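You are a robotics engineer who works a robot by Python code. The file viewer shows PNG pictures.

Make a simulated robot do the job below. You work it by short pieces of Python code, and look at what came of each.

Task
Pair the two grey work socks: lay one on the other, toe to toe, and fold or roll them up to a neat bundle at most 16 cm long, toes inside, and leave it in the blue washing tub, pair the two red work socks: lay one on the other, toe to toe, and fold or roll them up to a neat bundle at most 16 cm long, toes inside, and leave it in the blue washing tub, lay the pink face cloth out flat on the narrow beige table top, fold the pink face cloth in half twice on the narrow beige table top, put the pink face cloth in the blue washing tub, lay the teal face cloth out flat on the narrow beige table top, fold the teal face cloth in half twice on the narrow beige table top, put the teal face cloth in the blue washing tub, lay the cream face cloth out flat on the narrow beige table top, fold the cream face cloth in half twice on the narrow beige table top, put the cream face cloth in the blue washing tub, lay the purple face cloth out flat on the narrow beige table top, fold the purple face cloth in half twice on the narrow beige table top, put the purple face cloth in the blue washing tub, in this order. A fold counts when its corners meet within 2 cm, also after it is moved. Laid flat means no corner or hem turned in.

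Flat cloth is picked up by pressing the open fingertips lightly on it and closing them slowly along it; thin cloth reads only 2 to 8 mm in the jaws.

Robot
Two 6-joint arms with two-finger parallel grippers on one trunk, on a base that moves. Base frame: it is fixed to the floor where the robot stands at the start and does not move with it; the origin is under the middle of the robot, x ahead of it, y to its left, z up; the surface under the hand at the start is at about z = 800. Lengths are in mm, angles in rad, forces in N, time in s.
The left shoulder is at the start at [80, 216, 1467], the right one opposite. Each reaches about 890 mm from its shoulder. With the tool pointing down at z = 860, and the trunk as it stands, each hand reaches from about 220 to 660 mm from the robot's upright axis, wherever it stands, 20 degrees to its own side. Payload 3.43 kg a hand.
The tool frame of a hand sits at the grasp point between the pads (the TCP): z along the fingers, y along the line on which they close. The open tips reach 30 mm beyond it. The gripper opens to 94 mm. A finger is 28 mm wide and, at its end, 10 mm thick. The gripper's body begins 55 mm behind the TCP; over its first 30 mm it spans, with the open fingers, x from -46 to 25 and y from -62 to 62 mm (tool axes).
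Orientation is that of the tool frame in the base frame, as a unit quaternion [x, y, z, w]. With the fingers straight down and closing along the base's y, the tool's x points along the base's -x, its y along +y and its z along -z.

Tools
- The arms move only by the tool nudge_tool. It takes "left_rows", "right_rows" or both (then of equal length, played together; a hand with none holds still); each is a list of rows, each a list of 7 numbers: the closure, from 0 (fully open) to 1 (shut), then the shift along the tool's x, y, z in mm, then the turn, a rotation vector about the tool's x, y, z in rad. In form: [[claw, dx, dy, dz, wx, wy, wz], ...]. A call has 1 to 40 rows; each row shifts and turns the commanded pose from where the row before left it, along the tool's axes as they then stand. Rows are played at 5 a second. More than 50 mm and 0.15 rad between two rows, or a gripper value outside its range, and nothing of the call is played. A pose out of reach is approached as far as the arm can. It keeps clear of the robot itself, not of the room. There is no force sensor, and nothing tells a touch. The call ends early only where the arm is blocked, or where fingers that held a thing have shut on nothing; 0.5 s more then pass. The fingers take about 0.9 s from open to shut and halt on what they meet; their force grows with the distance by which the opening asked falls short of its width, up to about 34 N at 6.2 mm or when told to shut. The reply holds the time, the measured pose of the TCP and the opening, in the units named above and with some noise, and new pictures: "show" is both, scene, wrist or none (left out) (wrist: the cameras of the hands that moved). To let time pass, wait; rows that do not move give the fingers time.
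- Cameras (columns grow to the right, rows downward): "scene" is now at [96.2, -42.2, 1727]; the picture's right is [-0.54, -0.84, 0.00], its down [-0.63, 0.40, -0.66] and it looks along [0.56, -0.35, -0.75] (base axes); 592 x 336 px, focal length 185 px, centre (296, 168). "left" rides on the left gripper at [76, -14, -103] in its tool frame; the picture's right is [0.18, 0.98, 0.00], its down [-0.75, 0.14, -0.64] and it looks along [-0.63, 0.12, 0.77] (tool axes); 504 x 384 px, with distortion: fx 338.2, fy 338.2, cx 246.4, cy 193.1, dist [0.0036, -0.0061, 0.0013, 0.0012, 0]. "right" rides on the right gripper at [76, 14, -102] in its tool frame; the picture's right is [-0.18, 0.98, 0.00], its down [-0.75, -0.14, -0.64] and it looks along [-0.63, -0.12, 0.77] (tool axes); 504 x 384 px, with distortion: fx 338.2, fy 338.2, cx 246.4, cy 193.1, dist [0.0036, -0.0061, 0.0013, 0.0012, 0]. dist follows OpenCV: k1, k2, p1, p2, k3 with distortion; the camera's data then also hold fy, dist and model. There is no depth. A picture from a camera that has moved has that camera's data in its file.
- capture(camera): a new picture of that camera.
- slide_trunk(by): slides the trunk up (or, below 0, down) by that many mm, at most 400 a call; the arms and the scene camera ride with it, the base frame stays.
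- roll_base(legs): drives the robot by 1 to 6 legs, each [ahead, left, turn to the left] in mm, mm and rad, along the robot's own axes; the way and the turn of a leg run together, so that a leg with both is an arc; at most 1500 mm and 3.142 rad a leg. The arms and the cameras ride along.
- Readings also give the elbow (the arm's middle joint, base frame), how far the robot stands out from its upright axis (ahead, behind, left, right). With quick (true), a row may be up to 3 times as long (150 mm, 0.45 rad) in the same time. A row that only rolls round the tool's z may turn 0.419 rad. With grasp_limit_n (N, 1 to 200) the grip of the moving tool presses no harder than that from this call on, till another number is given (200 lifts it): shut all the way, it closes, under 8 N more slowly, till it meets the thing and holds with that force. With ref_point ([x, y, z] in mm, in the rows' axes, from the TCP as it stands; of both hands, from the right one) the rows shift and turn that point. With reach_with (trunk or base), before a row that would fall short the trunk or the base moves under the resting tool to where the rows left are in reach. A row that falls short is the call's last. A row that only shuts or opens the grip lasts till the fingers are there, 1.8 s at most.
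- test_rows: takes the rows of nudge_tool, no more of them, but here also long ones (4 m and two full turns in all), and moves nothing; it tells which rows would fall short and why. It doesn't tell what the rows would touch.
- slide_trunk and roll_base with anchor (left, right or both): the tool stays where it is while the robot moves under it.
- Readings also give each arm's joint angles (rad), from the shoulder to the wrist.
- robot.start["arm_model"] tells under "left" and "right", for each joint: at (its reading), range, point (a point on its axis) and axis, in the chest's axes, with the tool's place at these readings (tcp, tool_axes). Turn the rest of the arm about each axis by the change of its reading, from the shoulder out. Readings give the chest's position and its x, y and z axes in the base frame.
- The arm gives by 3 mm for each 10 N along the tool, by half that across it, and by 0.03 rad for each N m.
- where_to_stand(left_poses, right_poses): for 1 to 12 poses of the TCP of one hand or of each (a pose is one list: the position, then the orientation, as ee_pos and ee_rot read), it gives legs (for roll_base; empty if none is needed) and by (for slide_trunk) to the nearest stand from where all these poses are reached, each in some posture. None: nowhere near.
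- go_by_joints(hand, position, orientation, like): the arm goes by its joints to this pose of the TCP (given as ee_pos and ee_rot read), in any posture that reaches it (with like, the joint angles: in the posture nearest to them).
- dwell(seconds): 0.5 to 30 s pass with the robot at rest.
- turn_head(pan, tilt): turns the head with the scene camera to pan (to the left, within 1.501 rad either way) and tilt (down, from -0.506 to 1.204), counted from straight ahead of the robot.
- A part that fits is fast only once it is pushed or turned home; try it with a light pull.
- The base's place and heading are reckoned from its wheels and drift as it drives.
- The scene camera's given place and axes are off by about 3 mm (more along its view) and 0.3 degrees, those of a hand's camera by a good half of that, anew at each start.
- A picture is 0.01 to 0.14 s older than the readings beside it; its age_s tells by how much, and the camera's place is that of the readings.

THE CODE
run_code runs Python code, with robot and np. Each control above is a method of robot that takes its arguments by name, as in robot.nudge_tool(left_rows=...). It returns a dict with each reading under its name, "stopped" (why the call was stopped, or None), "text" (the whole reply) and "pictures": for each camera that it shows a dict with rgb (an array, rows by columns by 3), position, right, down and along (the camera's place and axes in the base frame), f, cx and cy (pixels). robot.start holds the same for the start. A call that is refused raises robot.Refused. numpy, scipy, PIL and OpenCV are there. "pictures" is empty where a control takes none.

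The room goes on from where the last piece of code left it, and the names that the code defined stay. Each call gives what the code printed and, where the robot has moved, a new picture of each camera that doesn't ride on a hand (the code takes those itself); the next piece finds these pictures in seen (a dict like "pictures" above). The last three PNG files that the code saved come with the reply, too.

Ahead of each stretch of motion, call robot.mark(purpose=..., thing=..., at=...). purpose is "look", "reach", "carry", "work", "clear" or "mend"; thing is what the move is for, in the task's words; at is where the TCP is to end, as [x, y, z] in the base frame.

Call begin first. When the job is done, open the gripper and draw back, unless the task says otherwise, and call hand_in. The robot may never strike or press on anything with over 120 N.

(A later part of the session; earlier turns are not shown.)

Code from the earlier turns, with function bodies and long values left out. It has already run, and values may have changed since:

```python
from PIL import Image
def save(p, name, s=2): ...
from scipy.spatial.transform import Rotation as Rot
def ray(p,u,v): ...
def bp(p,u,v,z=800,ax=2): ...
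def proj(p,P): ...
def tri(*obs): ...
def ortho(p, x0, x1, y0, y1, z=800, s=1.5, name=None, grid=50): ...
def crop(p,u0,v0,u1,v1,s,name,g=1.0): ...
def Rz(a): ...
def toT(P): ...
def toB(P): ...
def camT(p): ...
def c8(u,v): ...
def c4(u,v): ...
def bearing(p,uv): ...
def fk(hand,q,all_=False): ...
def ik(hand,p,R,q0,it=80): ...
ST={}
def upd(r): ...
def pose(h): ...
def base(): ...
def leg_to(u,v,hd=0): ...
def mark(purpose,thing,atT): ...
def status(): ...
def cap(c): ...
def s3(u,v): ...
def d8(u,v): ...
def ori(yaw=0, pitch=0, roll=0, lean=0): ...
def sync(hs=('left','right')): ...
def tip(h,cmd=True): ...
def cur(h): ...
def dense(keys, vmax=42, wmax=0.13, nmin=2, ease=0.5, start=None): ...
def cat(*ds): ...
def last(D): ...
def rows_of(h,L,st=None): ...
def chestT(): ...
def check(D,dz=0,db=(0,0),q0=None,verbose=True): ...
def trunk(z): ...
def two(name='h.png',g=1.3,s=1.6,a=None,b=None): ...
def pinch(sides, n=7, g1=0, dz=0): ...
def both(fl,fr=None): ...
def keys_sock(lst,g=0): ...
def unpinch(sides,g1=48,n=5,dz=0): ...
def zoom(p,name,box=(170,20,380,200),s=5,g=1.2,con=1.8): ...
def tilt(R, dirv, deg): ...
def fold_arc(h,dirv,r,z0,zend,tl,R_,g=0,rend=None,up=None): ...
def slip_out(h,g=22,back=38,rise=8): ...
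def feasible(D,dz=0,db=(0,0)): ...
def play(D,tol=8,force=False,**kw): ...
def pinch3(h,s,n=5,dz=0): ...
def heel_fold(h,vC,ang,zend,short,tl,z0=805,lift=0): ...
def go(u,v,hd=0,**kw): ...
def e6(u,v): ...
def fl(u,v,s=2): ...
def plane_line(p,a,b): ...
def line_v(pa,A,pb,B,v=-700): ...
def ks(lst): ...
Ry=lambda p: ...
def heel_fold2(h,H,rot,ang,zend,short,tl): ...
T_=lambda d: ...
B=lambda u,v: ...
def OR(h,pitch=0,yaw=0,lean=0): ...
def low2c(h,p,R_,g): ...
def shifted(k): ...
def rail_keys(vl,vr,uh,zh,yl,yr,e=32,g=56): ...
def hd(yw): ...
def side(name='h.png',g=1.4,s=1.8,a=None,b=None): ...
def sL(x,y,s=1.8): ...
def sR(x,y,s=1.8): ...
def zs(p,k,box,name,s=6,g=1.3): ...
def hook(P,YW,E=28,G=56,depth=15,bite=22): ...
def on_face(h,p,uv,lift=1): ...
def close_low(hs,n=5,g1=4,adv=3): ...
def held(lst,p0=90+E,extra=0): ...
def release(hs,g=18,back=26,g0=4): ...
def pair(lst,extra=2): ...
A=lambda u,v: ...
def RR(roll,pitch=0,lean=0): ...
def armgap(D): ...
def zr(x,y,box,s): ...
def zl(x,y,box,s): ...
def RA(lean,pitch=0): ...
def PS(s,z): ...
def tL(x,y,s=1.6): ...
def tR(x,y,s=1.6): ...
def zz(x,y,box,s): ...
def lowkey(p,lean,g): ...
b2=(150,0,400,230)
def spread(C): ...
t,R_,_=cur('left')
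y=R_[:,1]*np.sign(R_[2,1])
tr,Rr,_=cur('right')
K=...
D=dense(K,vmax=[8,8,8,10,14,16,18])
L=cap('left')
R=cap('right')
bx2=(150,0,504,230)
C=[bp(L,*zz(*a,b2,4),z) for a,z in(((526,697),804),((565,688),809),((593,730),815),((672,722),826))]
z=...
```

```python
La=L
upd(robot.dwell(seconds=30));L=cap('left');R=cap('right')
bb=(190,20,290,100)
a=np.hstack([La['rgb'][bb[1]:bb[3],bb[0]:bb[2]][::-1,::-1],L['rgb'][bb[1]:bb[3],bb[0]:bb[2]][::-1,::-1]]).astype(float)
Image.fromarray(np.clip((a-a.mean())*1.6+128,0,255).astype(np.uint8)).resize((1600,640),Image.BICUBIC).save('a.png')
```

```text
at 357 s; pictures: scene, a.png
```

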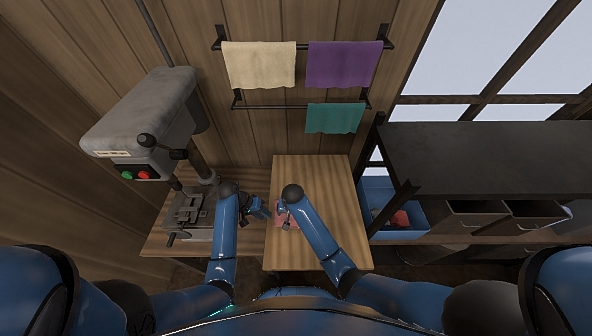

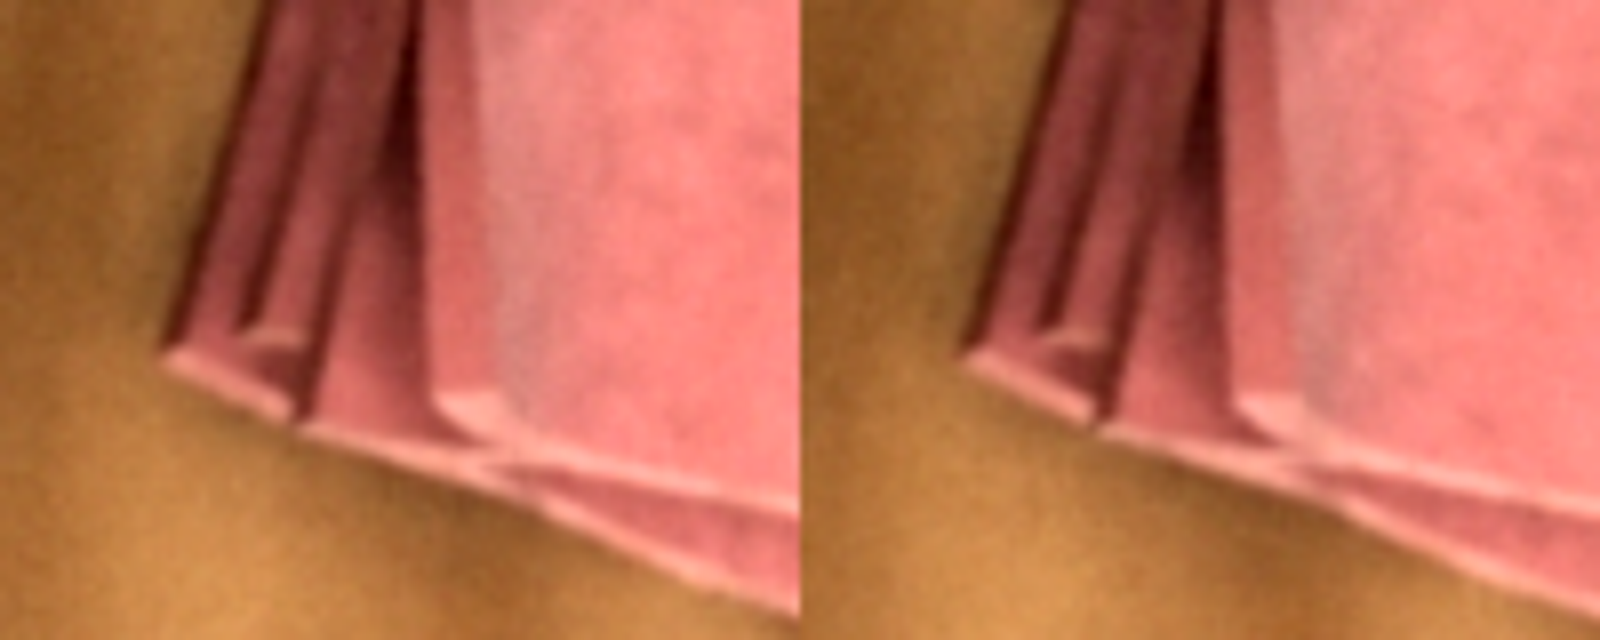

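```python
Rv=ori(yaw=-2)
K={'left':[(np.array([448,-38,880.]),ori(yaw=-22,pitch=18,lean=-16),60),(np.array([412,-30,872.]),ori(yaw=-48,pitch=40),90)]+[(np.array([412,-30,872.]),ori(yaw=-48,pitch=40),90)]*3,
   'right':[(np.array([486,-156,868.]),ori(pitch=7,lean=4),60),(np.array([476,-132,858.]),ori(yaw=-1,pitch=3,lean=2),34),(np.array([468,-114,838.]),Rv,22),(np.array([468,-111,824.]),Rv,22),(np.array([468,-107.5,810.5]),Rv,22)]}
D=dense(K,vmax=[24,24,16,10,7],wmax=.14);check(D);print(armgap(D))
```

```text
left 17 rows; ik err max 0.0 @ 6 clear (40, 'drilltab', 17) @ 9 dq 0.19 
  qmin [ 0.07 -0.41  0.    1.83  0.39 -1.85 -1.14] qmax [ 0.3   0.02  0.    2.14  0.63 -1.41 -0.03]
right 17 rows; ik err max 0.0 @ 5 clear (94, 'table', 30) @ 16 dq 0.06 
  qmin [-0.7   0.17  0.    1.34 -0.02 -1.76  0.6 ] qmax [-0.6   0.31  0.    1.72  0.   -1.65  0.74]
(23, 0)
at 357 s; pictures: none, as the robot has not moved
```

```python
mark('work','pink face cloth',(468,-107,841));play(D)
La=cap('left')
K={'right':[(np.array([468,-107.5,822.]),Rv,22),(np.array([478,-116,845.]),Rv,40),(np.array([510,-146,858.]),Rv,76)]}
mark('reach','pink face cloth',(510,-146,888));play(dense(K,vmax=[9,18,20]))
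S=cap('scene');L=cap('left');R=cap('right');two(a=La,b=L);zoom(L,'b.png',box=(120,0,400,200),s=5,con=1.3)
```

```text
left tip [411.9 -31.4 873.6] err [-0.2 -1.3  1.5] 0.006 gap 88.6 t 361.0
right tip [ 468.4 -108.6  813.1] err [ 0.3 -1.1  2.6] 0.003 gap 22.0 t 361.0
right tip [ 510.6 -147.1  857.5] err [ 0.7 -1.1 -0.5] 0.004 gap 76.0 t 362.7
at 363 s; pictures: scene, h.png, b.png
```

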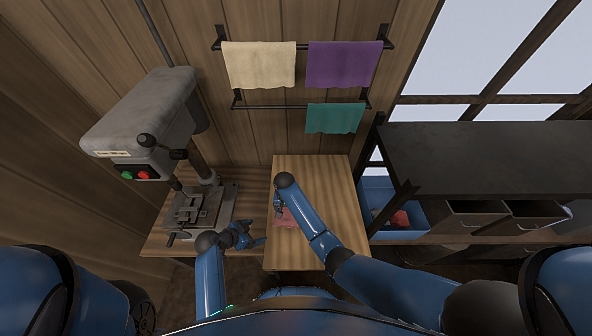

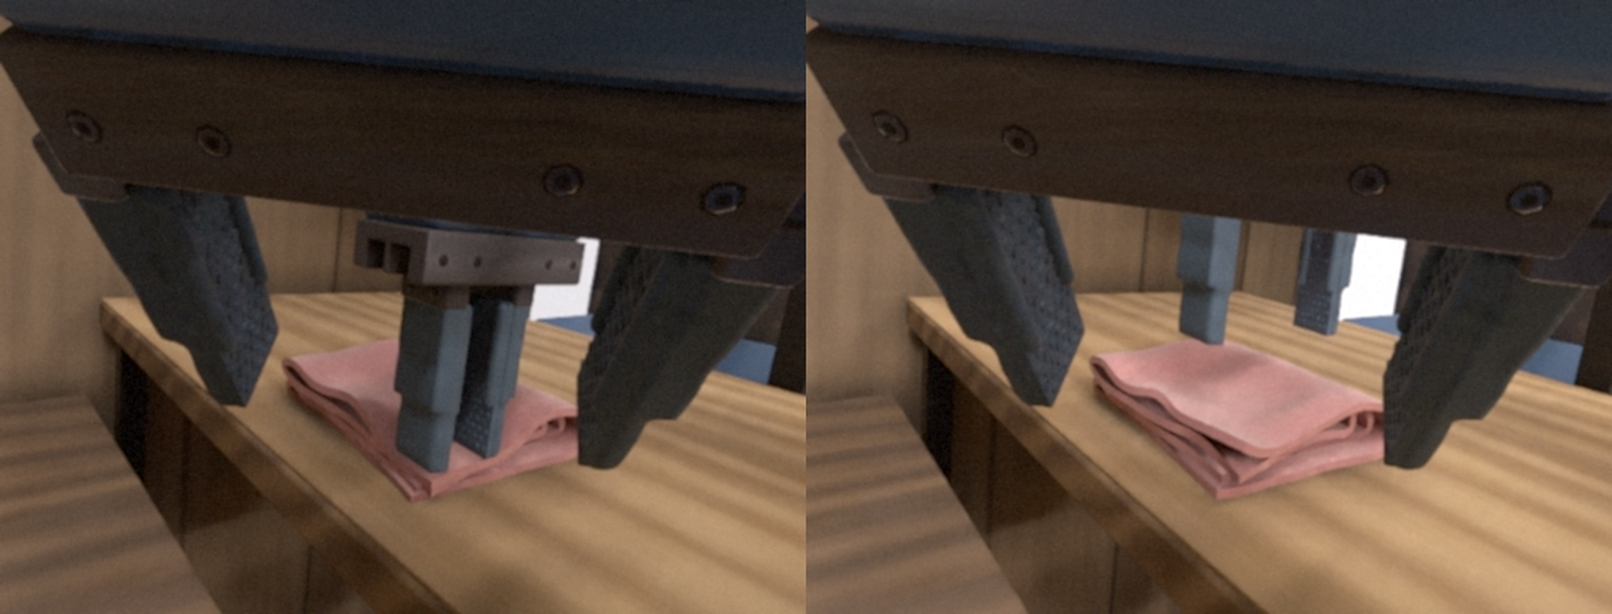

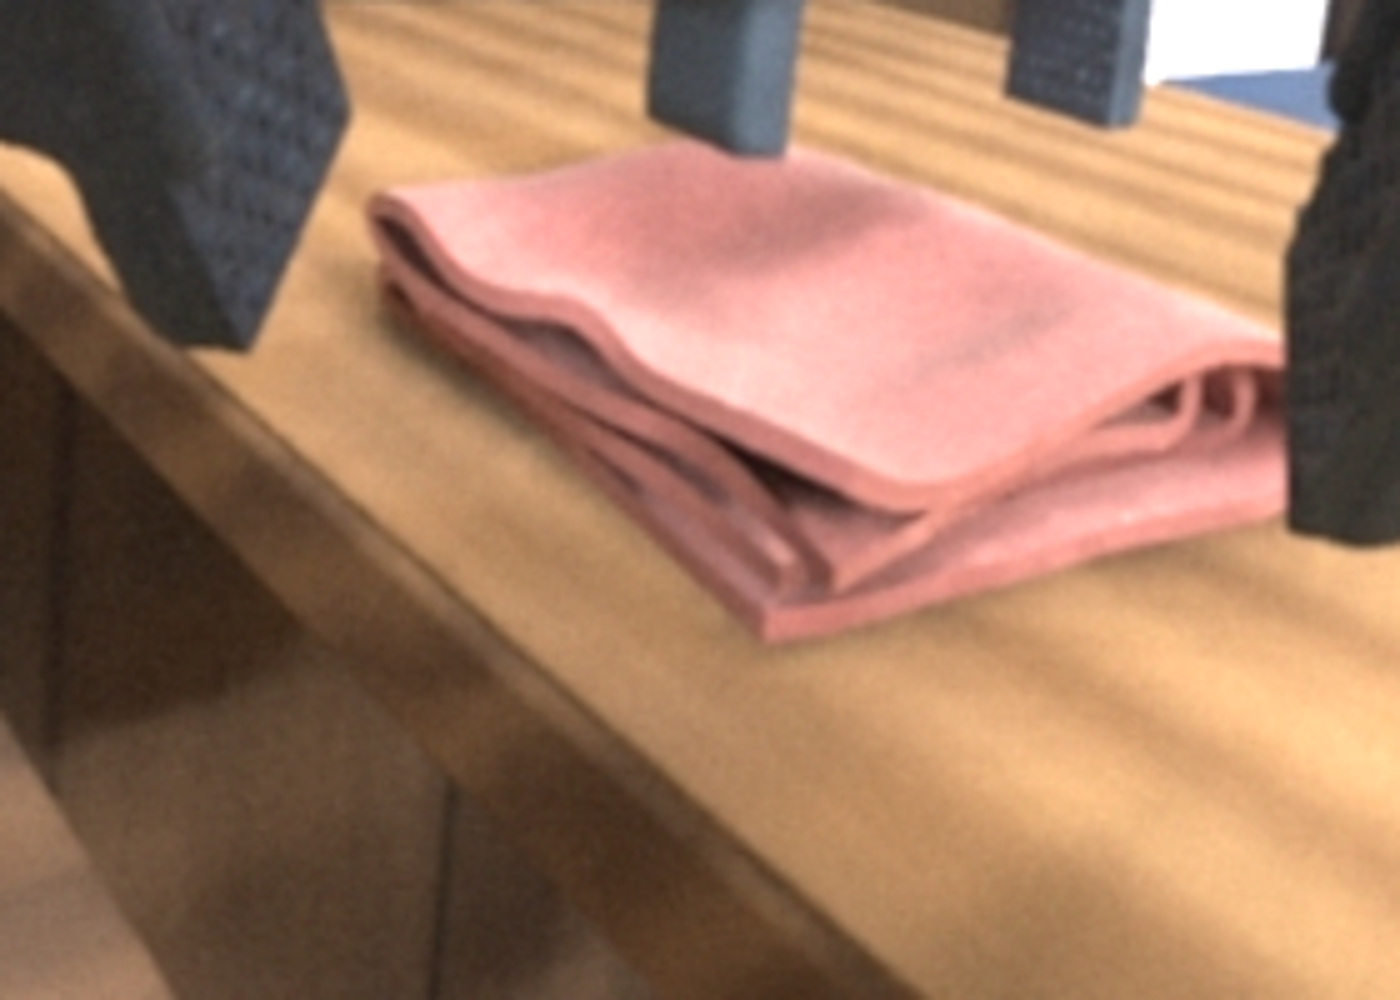

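```python
b3=(120,0,400,200)
def pz(p,P,box,s): 
    uv=proj(p,P)[0];return ((np.array([box[2]-1,box[3]-1])-uv+.5)*s-.5).round()
for c in C[:3]+[np.array([454,-93.5,831]),np.array([455.9,-96.7,826]),np.array([458,-100,820])]:print(c.round(),pz(L,c,b3,5))
for z in(818,822,826,830):print(z,bp(L,*zz(912,497,b3,5),z).round(1))
two();print(bp(R,*tR(1000,590),820))
```

```text
[460. -84. 804.] [776. 633.]
[462. -88. 809.] [795. 589.]
[455. -90. 815.] [844. 565.]
[454. -94. 831.] [882. 456.]
[456. -97. 826.] [884. 480.]
[ 458 -100  820] [885. 509.]
818 [ 461.8 -109.6  818. ]
822 [ 456. -103.  822.]
826 [450.2 -96.5 826. ]
830 [444.4 -90.  830. ]
[484.08473159 -78.55039634 820.        ]
at 363 s; pictures: h.png
```

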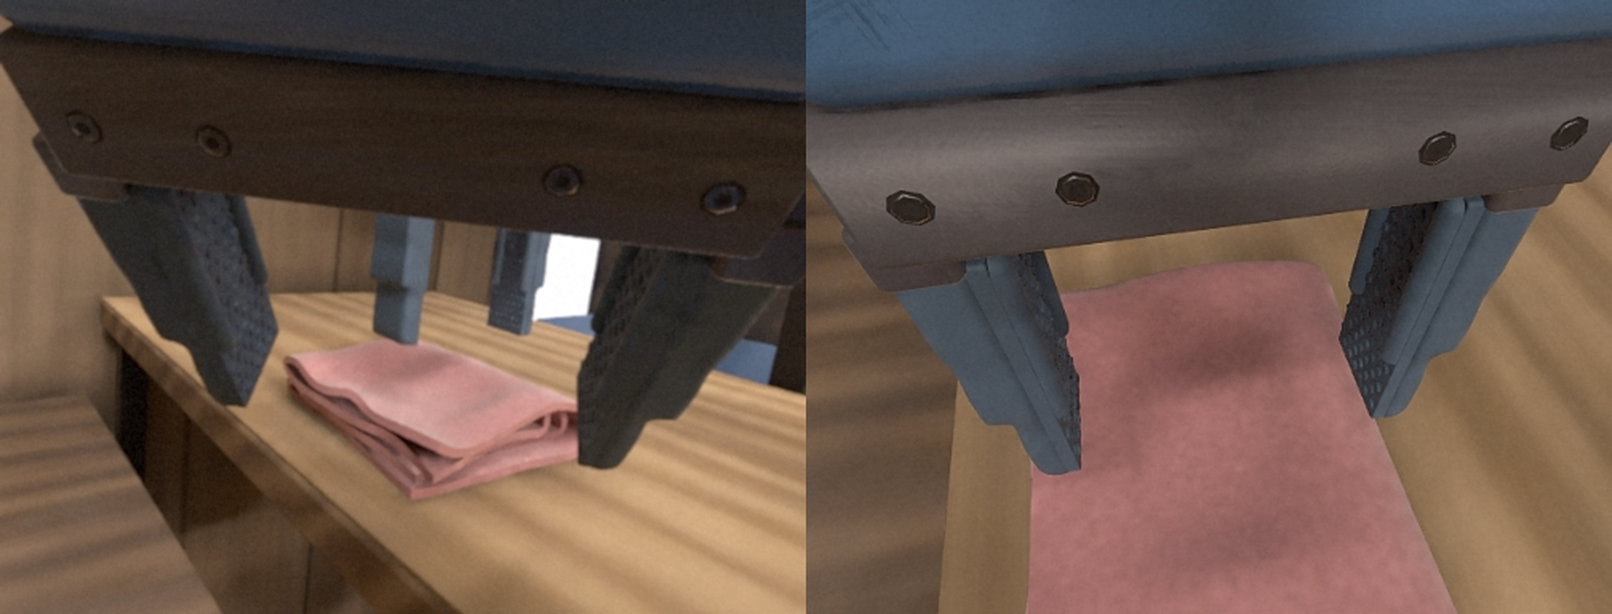

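```python
import io,contextlib
def tryp(keys,base_u,base_v,tz,h='right',q0=None):
    D={h:keys};return check(D,dz=tz-ST['chest position'][2],db=(base_u-32,base_v+193),q0=q0)
q0={'right':[0,0,0,1.9,0,-1.6,0.0]}
for bu in(0,40,80):
  for tz in(1150,1220,1290):
    for pt in(0,10):
        ks=[(np.array([u,v,z]),ori(pitch=p),25) for u,v,z,p in[(450,-692,850,18),(520,-692,850,14),(600,-692,840,8),(680,-692,800,pt),(682,-640,740,pt),(682,-640,668,pt),(682,-745,668,pt)]]
        print(bu,tz,pt,end=': ');tryp(ks,bu,-470,tz,q0=q0)
```

```text
0 1150 0: right 7 rows; ik err max 122.0 @ 0 clear (-16, 'topshelf', 17) @ 1 dq 0.61 
  qmin [-0.08  0.26  0.    0.83 -0.   -2.01 -0.1 ] qmax [ 0.1   0.84  0.    2.48  0.01 -1.62  0.08]
0 1150 10: right 7 rows; ik err max 122.0 @ 0 clear (-16, 'topshelf', 17) @ 1 dq 0.42 
  qmin [-0.08  0.26  0.    1.12 -0.01 -2.01 -0.1 ] qmax [ 0.1   0.72  0.    2.48  0.02 -1.57  0.08]
0 1220 0: right 7 rows; ik err max 30.4 @ 1 clear (-6, 'topshelf', 17) @ 1 dq 0.65 
  qmin [-0.08  0.06  0.    0.37 -0.   -2.01 -0.1 ] qmax [ 0.1   0.91  0.    2.36  0.01 -1.29  0.08]
0 1220 10: right 7 rows; ik err max 30.4 @ 1 clear (-6, 'topshelf', 17) @ 1 dq 0.4 
  qmin [-0.08  0.06  0.    0.87 -0.02 -2.01 -0.11] qmax [ 0.1   0.65  0.    2.36  0.02 -1.34  0.09]
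0 1290 0: right 7 rows; ik err max 32.6 @ 6 clear (-5, 'topshelf', 17) @ 1 dq 0.74 
  qmin [-0.08 -0.07  0.    0.43 -0.   -1.89 -0.1 ] qmax [ 0.1   0.89  0.    2.23  0.01 -1.22  0.08]
0 1290 10: right 7 rows; ik err max 1.5 @ 6 clear (-5, 'topshelf', 17) @ 1 dq 0.67 
  qmin [-0.08 -0.07  0.    0.16 -0.02 -1.89 -0.12] qmax [ 0.1   0.89  0.    2.23  0.02 -0.87  0.09]
40 1150 0: right 7 rows; ik err max 129.2 @ 0 clear (-23, 'topshelf', 17) @ 1 dq 0.55 
  qmin [-0.08  0.19  0.    1.12  0.   -2.01 -0.1 ] qmax [ 0.1   0.73  0.    2.57  0.01 -1.76  0.08]
40 1150 10: right 7 rows; ik err max 129.2 @ 0 clear (-23, 'topshelf', 17) @ 1 dq 0.4 
  qmin [-0.09  0.19  0.    1.34 -0.02 -2.01 -0.11] qmax [ 0.11  0.61  0.    2.57  0.02 -1.67  0.09]
40 1220 0: right 7 rows; ik err max 43.8 @ 1 clear (-7, 'topshelf', 17) @ 1 dq 0.56 
  qmin [-0.08 -0.04  0.    0.88 -0.   -2.01 -0.1 ] qmax [ 0.1   0.65  0.    2.48  0.01 -1.53  0.08]
40 1220 10: right 7 rows; ik err max 43.8 @ 1 clear (-7, 'topshelf', 17) @ 1 dq 0.38 
  qmin [-0.09 -0.04  0.    1.13 -0.02 -2.01 -0.11] qmax [ 0.11  0.53  0.    2.48  0.02 -1.45  0.09]
40 1290 0: right 7 rows; ik err max 0.1 @ 6 clear (-18, 'topshelf', 7) @ 6 dq 0.61 
  qmin [-0.08 -0.18  0.    0.22 -0.   -1.92 -0.1 ] qmax [ 0.1   0.87  0.    2.34  0.01 -1.08  0.08]
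40 1290 10: right 7 rows; ik err max 0.0 @ 6 clear (-5, 'topshelf', 17) @ 1 dq 0.4 
  qmin [-0.09 -0.18  0.    0.82 -0.02 -1.92 -0.12] qmax [ 0.11  0.55  0.    2.34  0.02 -1.19  0.1 ]
80 1150 0: right 7 rows; ik err max 158.8 @ 1 clear (-30, 'topshelf', 17) @ 1 dq 0.51 
  qmin [-0.09  0.09  0.    1.34  0.   -2.01 -0.11] qmax [ 0.11  0.63  0.    2.57  0.01 -1.85  0.09]
80 1150 10: right 7 rows; ik err max 158.8 @ 1 clear (-30, 'topshelf', 17) @ 1 dq 0.4 
  qmin [-0.1   0.09  0.    1.52 -0.02 -2.01 -0.11] qmax [ 0.12  0.52  0.    2.57  0.02 -1.74  0.09]
80 1220 0: right 7 rows; ik err max 54.6 @ 1 clear (-8, 'topshelf', 17) @ 1 dq 0.51 
  qmin [-0.09 -0.15  0.    1.14 -0.   -2.01 -0.11] qmax [ 0.11  0.54  0.    2.57  0.01 -1.64  0.09]
80 1220 10: right 7 rows; ik err max 54.6 @ 1 clear (-8, 'topshelf', 17) @ 1 dq 0.35 
  qmin [-0.1  -0.15  0.    1.34 -0.02 -2.01 -0.12] qmax [ 0.12  0.43  0.    2.57  0.02 -1.53  0.1 ]
80 1290 0: right 7 rows; ik err max 0.0 @ 3 clear (-5, 'topshelf', 17) @ 1 dq 0.54 
  qmin [-0.09 -0.3   0.    0.84 -0.   -1.96 -0.11] qmax [ 0.11  0.54  0.    2.44  0.01 -1.38  0.09]
80 1290 10: right 7 rows; ik err max 0.0 @ 0 clear (-5, 'topshelf', 17) @ 1 dq 0.36 
  qmin [-0.1  -0.3   0.    1.08 -0.02 -1.96 -0.12] qmax [ 0.12  0.39  0.    2.44  0.02 -1.29  0.1 ]
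at 363 s; pictures: none, as the robot has not moved
```

```python
Rg=ori(yaw=0,lean=6.5);cg=np.array([500,-165.5,0.])
mark('reach','pink face cloth',cg+[0,-3,835])
D=dense({'right':[(cg+[0,0,842],Rg,92),(cg+[0,0,820],Rg,92),(cg+[0,0,804.5],Rg,92)]},vmax=[16,12,7]);check(D);play(D)
L=cap('left');R=cap('right');two()
```

```text
right 7 rows; ik err max 0.0 @ 6 clear (80, 'table', 26) @ 6 dq 0.06 
  qmin [-0.56  0.25  0.    1.41  0.04 -1.77  0.52] qmax [-0.51  0.31  0.    1.53  0.1  -1.6   0.59]
right tip [ 500.2 -165.3  807. ] err [ 0.4 -0.   2.5] 0.011 gap 92.2 t 364.5
at 365 s; pictures: scene, h.png
```

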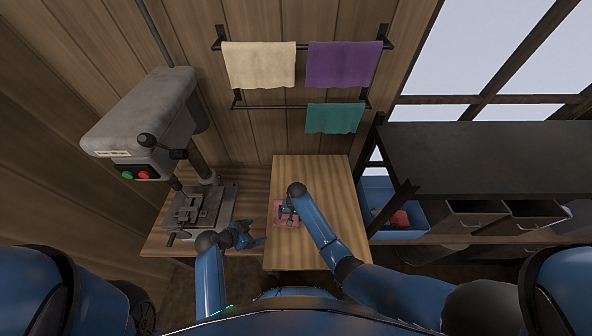

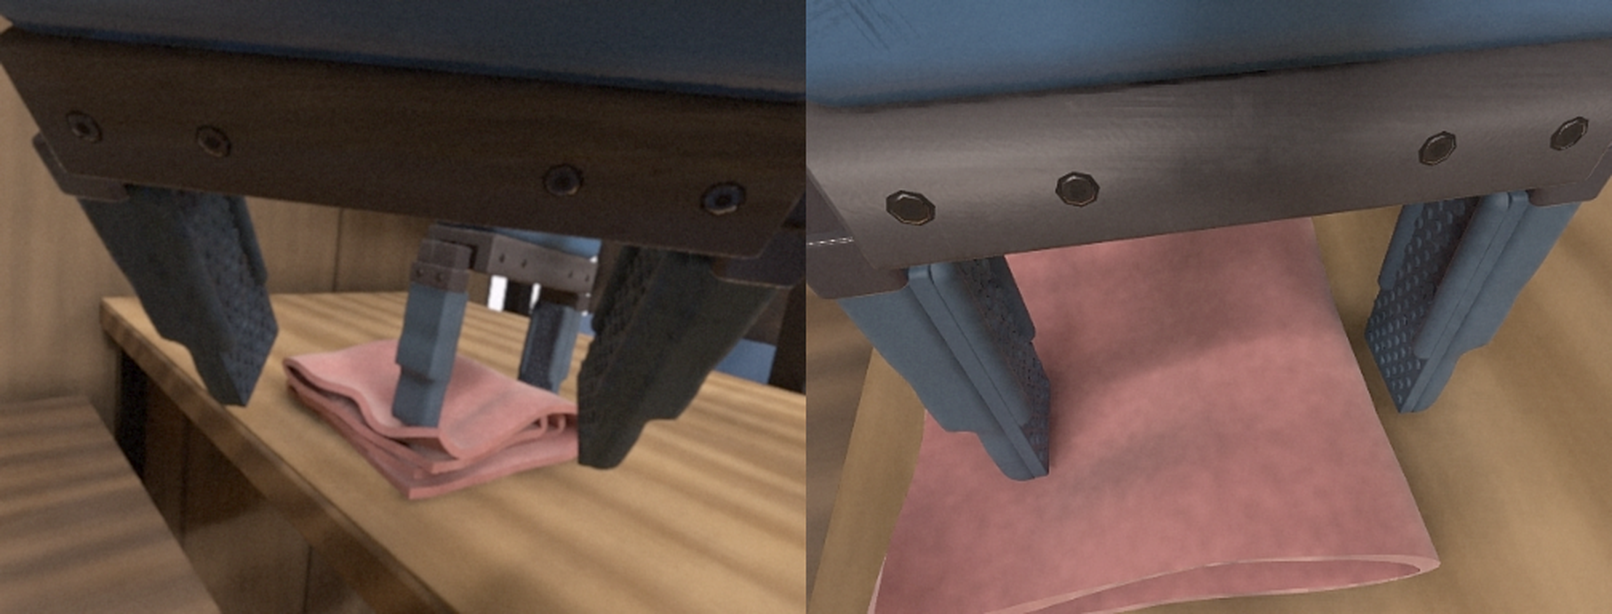

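```python
def arch(h,s,g1=27,n=7,dz=0):
    t,R_,g=cur(h);Ls=[(t+s*R_[:,1]*(g-g1)*i/n/2+[0,0,dz*i/n],R_,g+(g1-g)*i/n) for i in range(1,n+1)]
    return {h:Ls+[(Ls[-1][0],R_,0)]}
play(arch('right',1))
S=cap('scene');L=cap('left');R=cap('right');two();zoom(L,'b.png',box=b3,s=4,con=1.3)
```

```text
right tip [ 501.1 -132.8  811.6] err [1.1 0.2 3.4] 0.006 gap 19.4 t 366.7
at 367 s; pictures: scene, h.png, b.png
```

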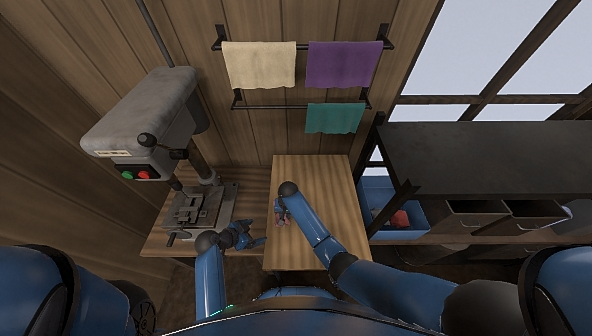

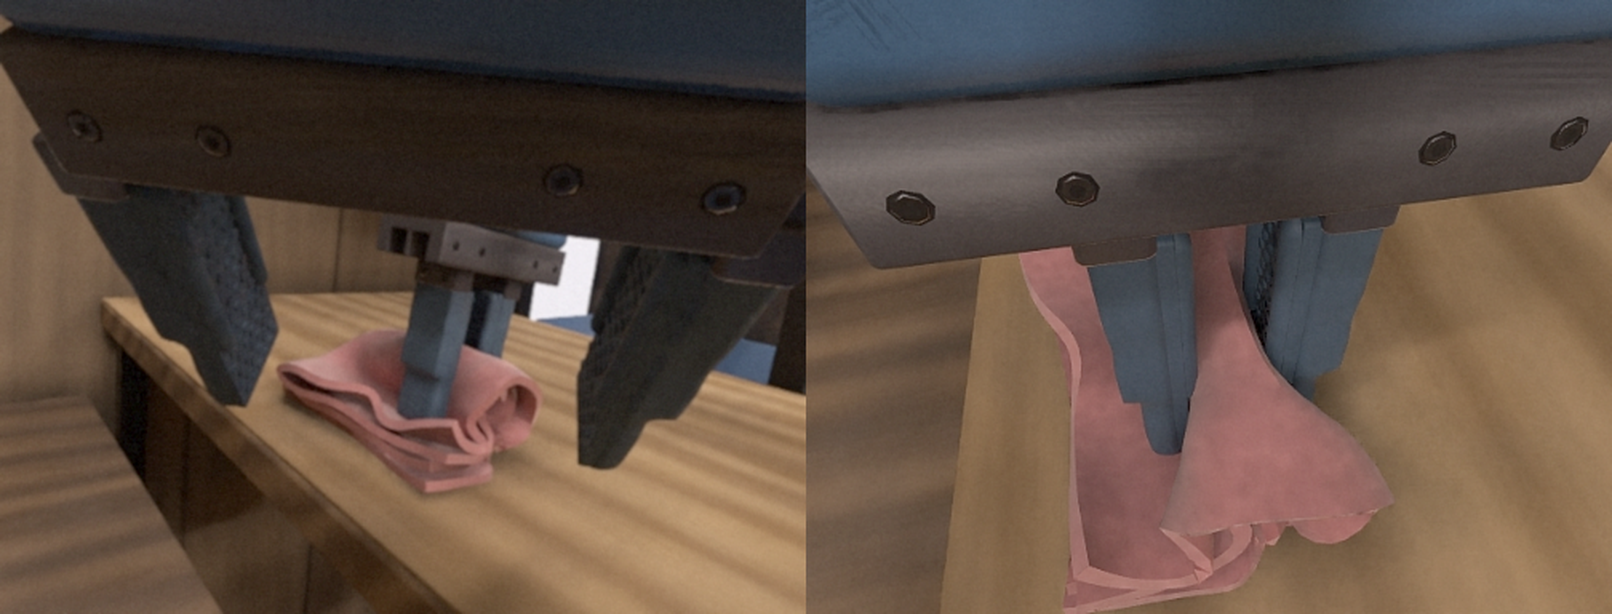

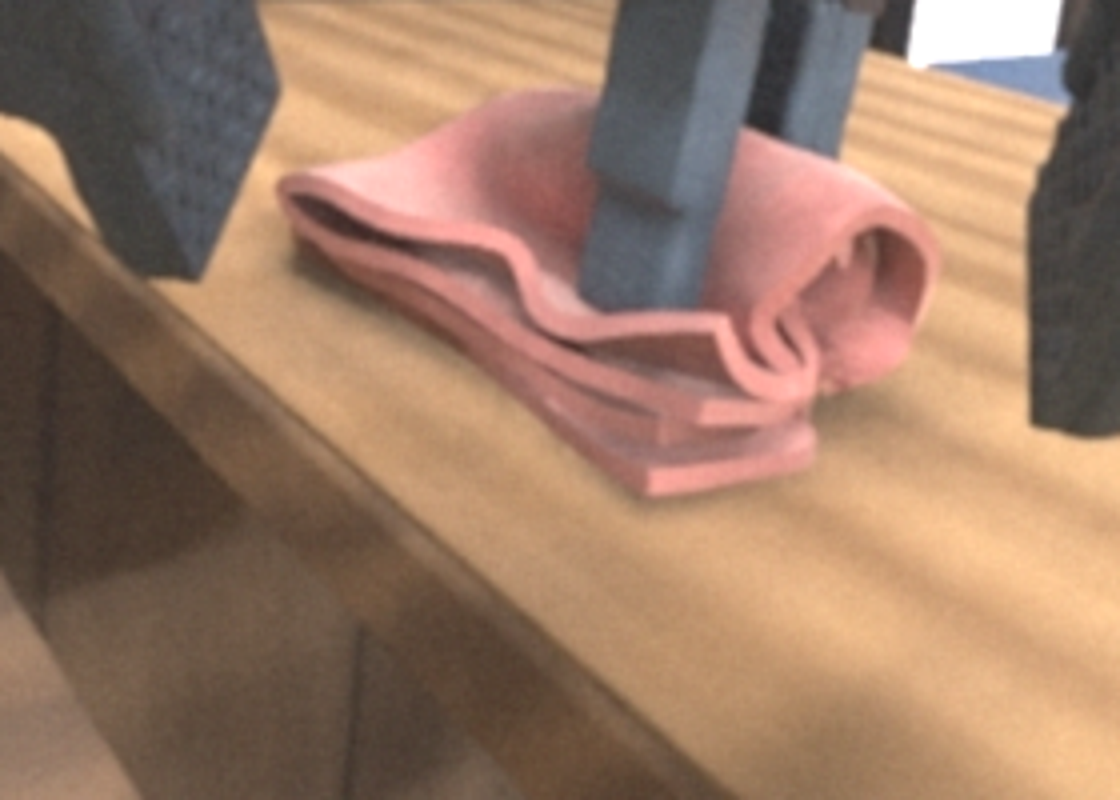

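```python
t,Rg,_=cur('right')
mark('carry','pink face cloth',(686,-640,700))
play(dense({'right':[(t+[0,0,16],Rg,0),(t+[0,-3,44],ori(lean=4),0)]},vmax=11))
S=cap('scene');L=cap('left');R=cap('right');two();zoom(L,'b.png',box=(120,30,400,260),s=4,con=1.3)
```

```text
right tip [ 499.9 -136.8  851.6] err [-0.1 -0.7 -0.6] 0.005 gap 18.4 t 368.2
at 368 s; pictures: scene, h.png, b.png
```

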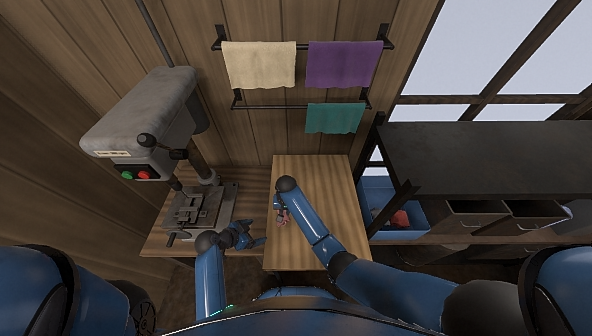

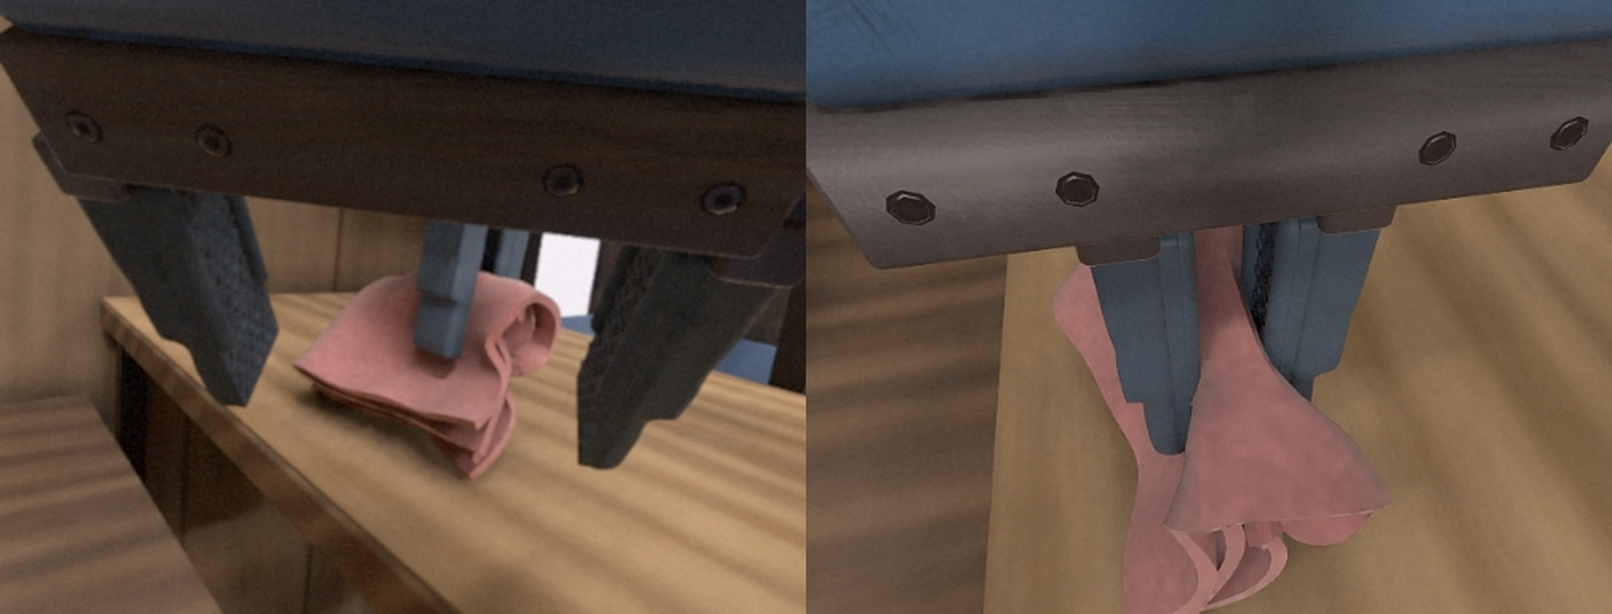

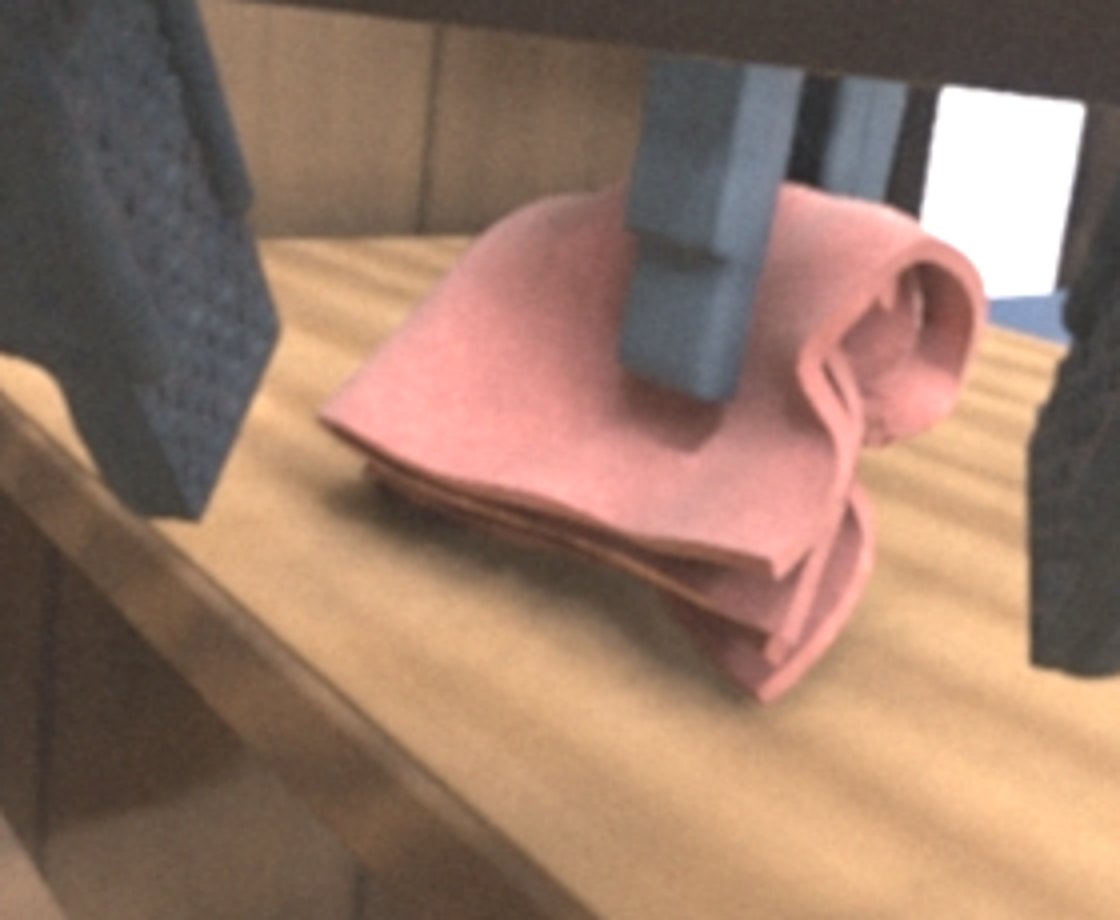

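```python
L0=L;t0=tip('right',False);R0_t=pose('right')[1]
for u in(445,455,465): print(u,bp(L,*zz(768,697,(120,30,400,260),4),u,0).round())
play(dense({'right':[(np.array([492,-150,868.]),ori(lean=4),0),(np.array([455,-175,872.]),ori(lean=4),0)]},vmax=18))
L1=cap('left');t1=tip('right',False);R1=cap('right');two(a=L1,b=R1)
```

```text
445 [ 445. -102.  816.]
455 [ 455. -115.  808.]
465 [ 465. -127.  800.]
right tip [ 454.6 -175.2  871.4] err [-0.4 -0.2 -0.6] 0.002 gap 18.4 t 371.2
at 371 s; pictures: scene, h.png
```

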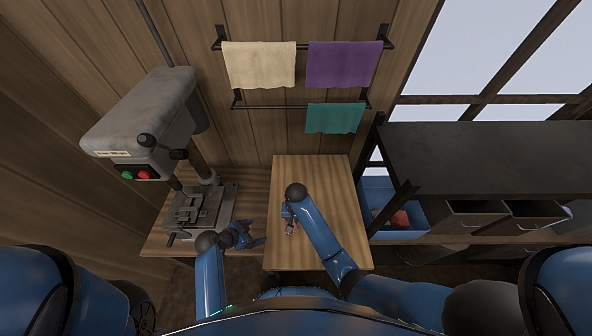

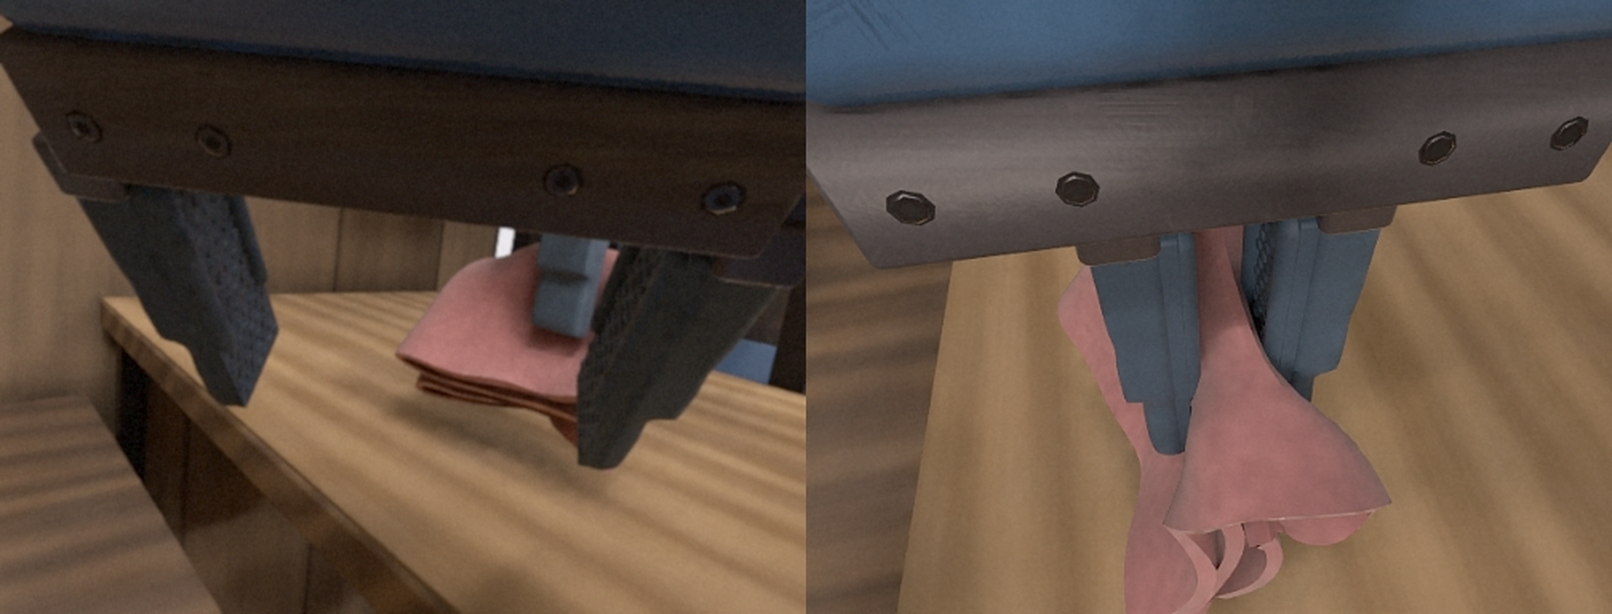

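```python
Kc={'right':[(np.array([400,-290,876.]),ori(pitch=12,lean=4),0),(np.array([340,-405,878.]),ori(pitch=22,lean=4),0)],
    'left':[(np.array([435,0,950.]),ori(yaw=-25,pitch=40),70),(np.array([467,35,1030.]),ori(pitch=40),56)]}
D=dense(Kc,vmax=36);q=check(D);print(armgap(D))
def seg(keys,n=4):
    out=[]
    for a,b in zip(keys[:-1],keys[1:]):
        for f in np.linspace(0,1,n,endpoint=False):
            out.append((a[0]*(1-f)+b[0]*f,a[1]@Rot.from_rotvec(f*Rot.from_matrix(a[1].T@b[1]).as_rotvec()).as_matrix(),a[2]))
    return out+[keys[-1]]
def KK(l,g=19): return [(np.array([u,v,z],float),ori(pitch=p,lean=ln),g) for u,v,z,p,ln in l]
ent=KK([(308,-682,878,22,4),(400,-680,862,30,4),(500,-672,856,32,4),(600,-660,835,24,4)])
tryp(seg(ent),0,-470,1390,q0=q)
for tz in(1390,1300,1260,1230):
    print(tz);tryp(seg(KK([(600,-660,835,24,4),(655,-645,790,10,5),(672,-636,725,2,6),(672,-655,690,0,6),(672,-678,665,0,6)]))+KK([(672,-712,662,0,6)],92),0,-470,tz,q0=q)
```

```text
right 9 rows; ik err max 0.0 @ 6 clear (86, 'post', 20) @ 8 dq 0.16 
  qmin [-0.55 -0.62  0.    1.81 -0.02 -1.86 -0.06] qmax [ 0.07  0.11  0.    2.37  0.09 -1.38  0.57]
left 9 rows; ik err max 0.0 @ 7 clear (46, 'drilltab', 18) @ 0 dq 0.15 
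  qmin [ 0.07 -0.44  0.    2.16  0.04 -1.59 -1.08] qmax [ 0.29 -0.27  0.    2.55  0.61 -1.38 -0.05]
(106, 0)
right 13 rows; ik err max 0.0 @ 12 clear (21, 'topshelf', 17) @ 10 dq 0.12 
  qmin [-0.03 -0.62  0.    1.52  0.05 -1.38 -0.06] qmax [ 0.07  0.19  0.    2.37  0.09 -1.22  0.04]
1390
right 18 rows; ik err max 88.8 @ 17 clear (-47, 'topshelf', 10) @ 6 dq 0.51 
  qmin [-0.04  0.19  0.    0.14  0.05 -1.31 -0.13] qmax [ 0.08  0.88  0.    1.52  0.11 -0.91  0.04]
1300
right 18 rows; ik err max 34.0 @ 17 clear (-47, 'topshelf', 9) @ 10 dq 0.32 
  qmin [-0.04  0.23  0.    0.03  0.05 -1.58 -0.14] qmax [ 0.08  1.02  0.    1.76  0.12 -0.99  0.06]
1260
right 18 rows; ik err max 23.3 @ 15 clear (7, 'topshelf', 7) @ 14 dq 0.17 
  qmin [-0.04  0.27  0.    0.25  0.05 -1.69 -0.12] qmax [ 0.08  0.92  0.    1.83  0.11 -1.17  0.07]
1230
right 18 rows; ik err max 0.0 @ 8 clear (24, 'topshelf', 17) @ 0 dq 0.15 
  qmin [-0.04  0.3   0.    0.4   0.05 -1.78 -0.11] qmax [ 0.08  0.87  0.    1.89  0.11 -1.28  0.07]
at 371 s; pictures: none, as the robot has not moved
```

```python
Kc['left']=[(np.array([448,-5,945.]),ori(yaw=-25,pitch=38),70),(np.array([485,25,1025.]),ori(pitch=38),56)]
D=dense(Kc,vmax=38);q=check(D);play(D)
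r=go(0,-470);S=cap('scene');R=cap('right');save(S,'s.png',2.2);save(R['rgb'][::-1,::-1].copy(),'r.png',1.8);status()
```

```text
right 8 rows; ik err max 0.0 @ 5 clear (86, 'post', 20) @ 7 dq 0.17 
  qmin [-0.55 -0.62  0.    1.82 -0.02 -1.86 -0.06] qmax [ 0.07  0.1   0.    2.37  0.09 -1.38  0.57]
left 8 rows; ik err max 0.0 @ 6 clear (48, 'drilltab', 18) @ 0 dq 0.17 
  qmin [ 0.02 -0.41  0.    2.16  0.01 -1.63 -1.06] qmax [ 0.28 -0.2   0.    2.49  0.6  -1.39 -0.01]
right tip [ 340.3 -405.1  877.7] err [ 0.6 -0.1 -0.2] 0.009 gap 18.4 t 373.9
left tip [ 484.7   24.7 1027.2] err [-0.4 -0.3  2.2] 0.005 gap 57.6 t 373.9
base (array([  -0.47362934, -466.85841074]), 0.007000000000000006) t 376.1
t 376.1 base [  -0. -467.] 0.007 chest z 1389.8
left [ 432.5 -250.9 1051.1] z [ 0.62  0.01 -0.78] y [-0.01  1.    0.  ] gap 57.6 q [0.014, -0.197, 0.0, 2.498, 0.009, -1.634, -0.009] elb [  45. -254. 1027.]
right [ 297.9 -682.7  905. ] z [ 0.37  0.06 -0.93] y [-0.    1.    0.07] gap 18.0 q [0.068, -0.616, 0.0, 2.374, 0.087, -1.377, -0.051] elb [ -97. -674. 1073.]
at 376 s; pictures: scene, s.png, r.png
```

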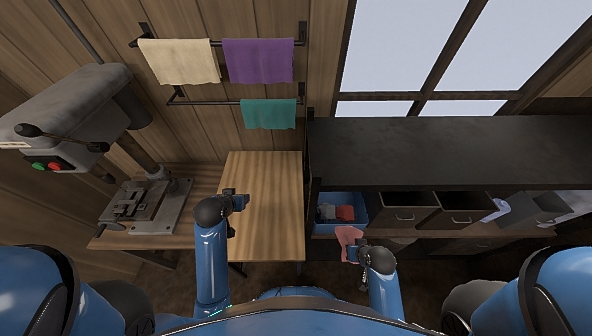

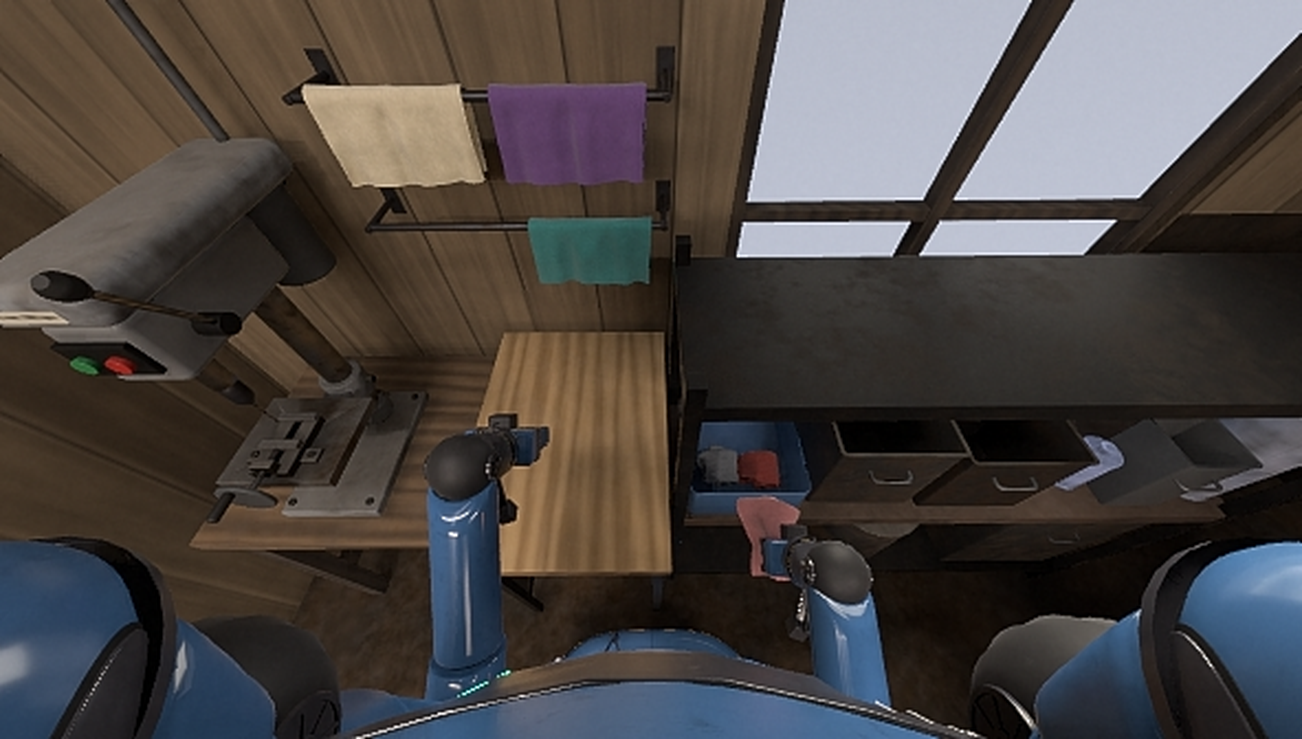

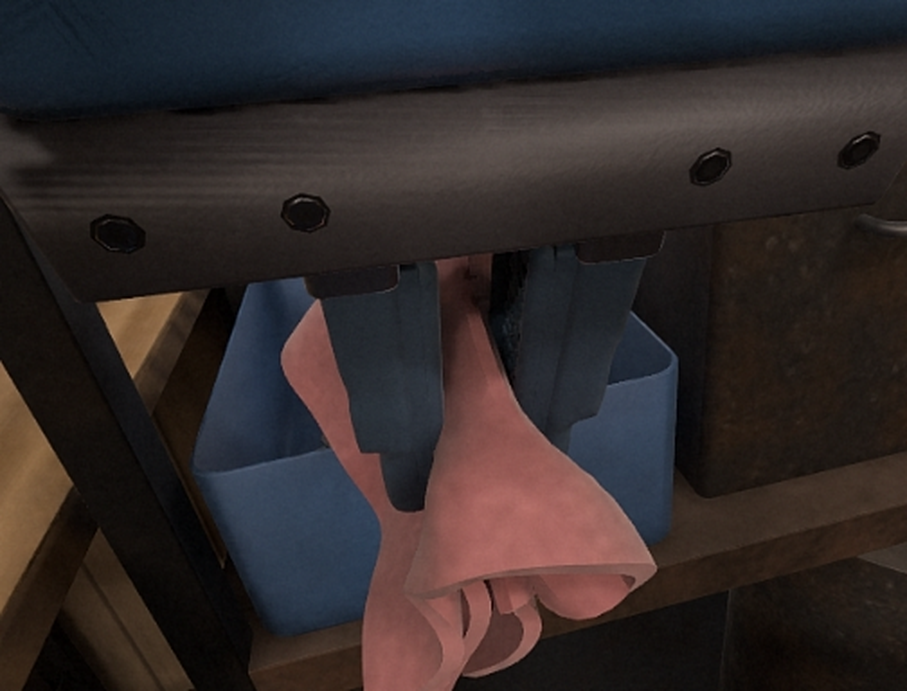

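```python
D=dense({'right':KK([(385,-678,868,33,4),(490,-672,864,36,4),(590,-662,836,27,4)],0)},vmax=36);check(D);play(D)
r=upd(robot.slide_trunk(by=float(1212-ST['chest position'][2]),anchor='right'));sync();print(r['stopped']);status()
S=cap('scene');R=cap('right');save(S,'s.png',2.2);save(R['rgb'][::-1,::-1].copy(),'r.png',1.8)
```

```text
right 10 rows; ik err max 0.0 @ 8 clear (24, 'topshelf', 17) @ 7 dq 0.14 
  qmin [-0.02 -0.6   0.    1.59  0.05 -1.31 -0.04] qmax [ 0.06  0.13  0.    2.34  0.09 -1.13  0.04]
right tip [ 590.  -660.3  836.5] err [-0.   1.8  0.5] 0.002 gap 18.0 t 379.6
None
t 382.7 base [   5. -468.] 0.006 chest z 1212.1
left [ 433.3 -247.7  872.6] z [ 0.62  0.   -0.79] y [-0.01  1.   -0.  ] gap 57.6 q [0.014, -0.197, 0.0, 2.498, 0.009, -1.635, -0.009] elb [  45. -253.  850.]
right [ 576.5 -661.8  864.2] z [ 0.45  0.06 -0.89] y [-0.    1.    0.07] gap 18.0 q [-0.019, 0.271, 0.0, 1.991, 0.049, -1.787, 0.063] elb [ 214. -681.  873.]
at 383 s; pictures: scene, s.png, r.png
```

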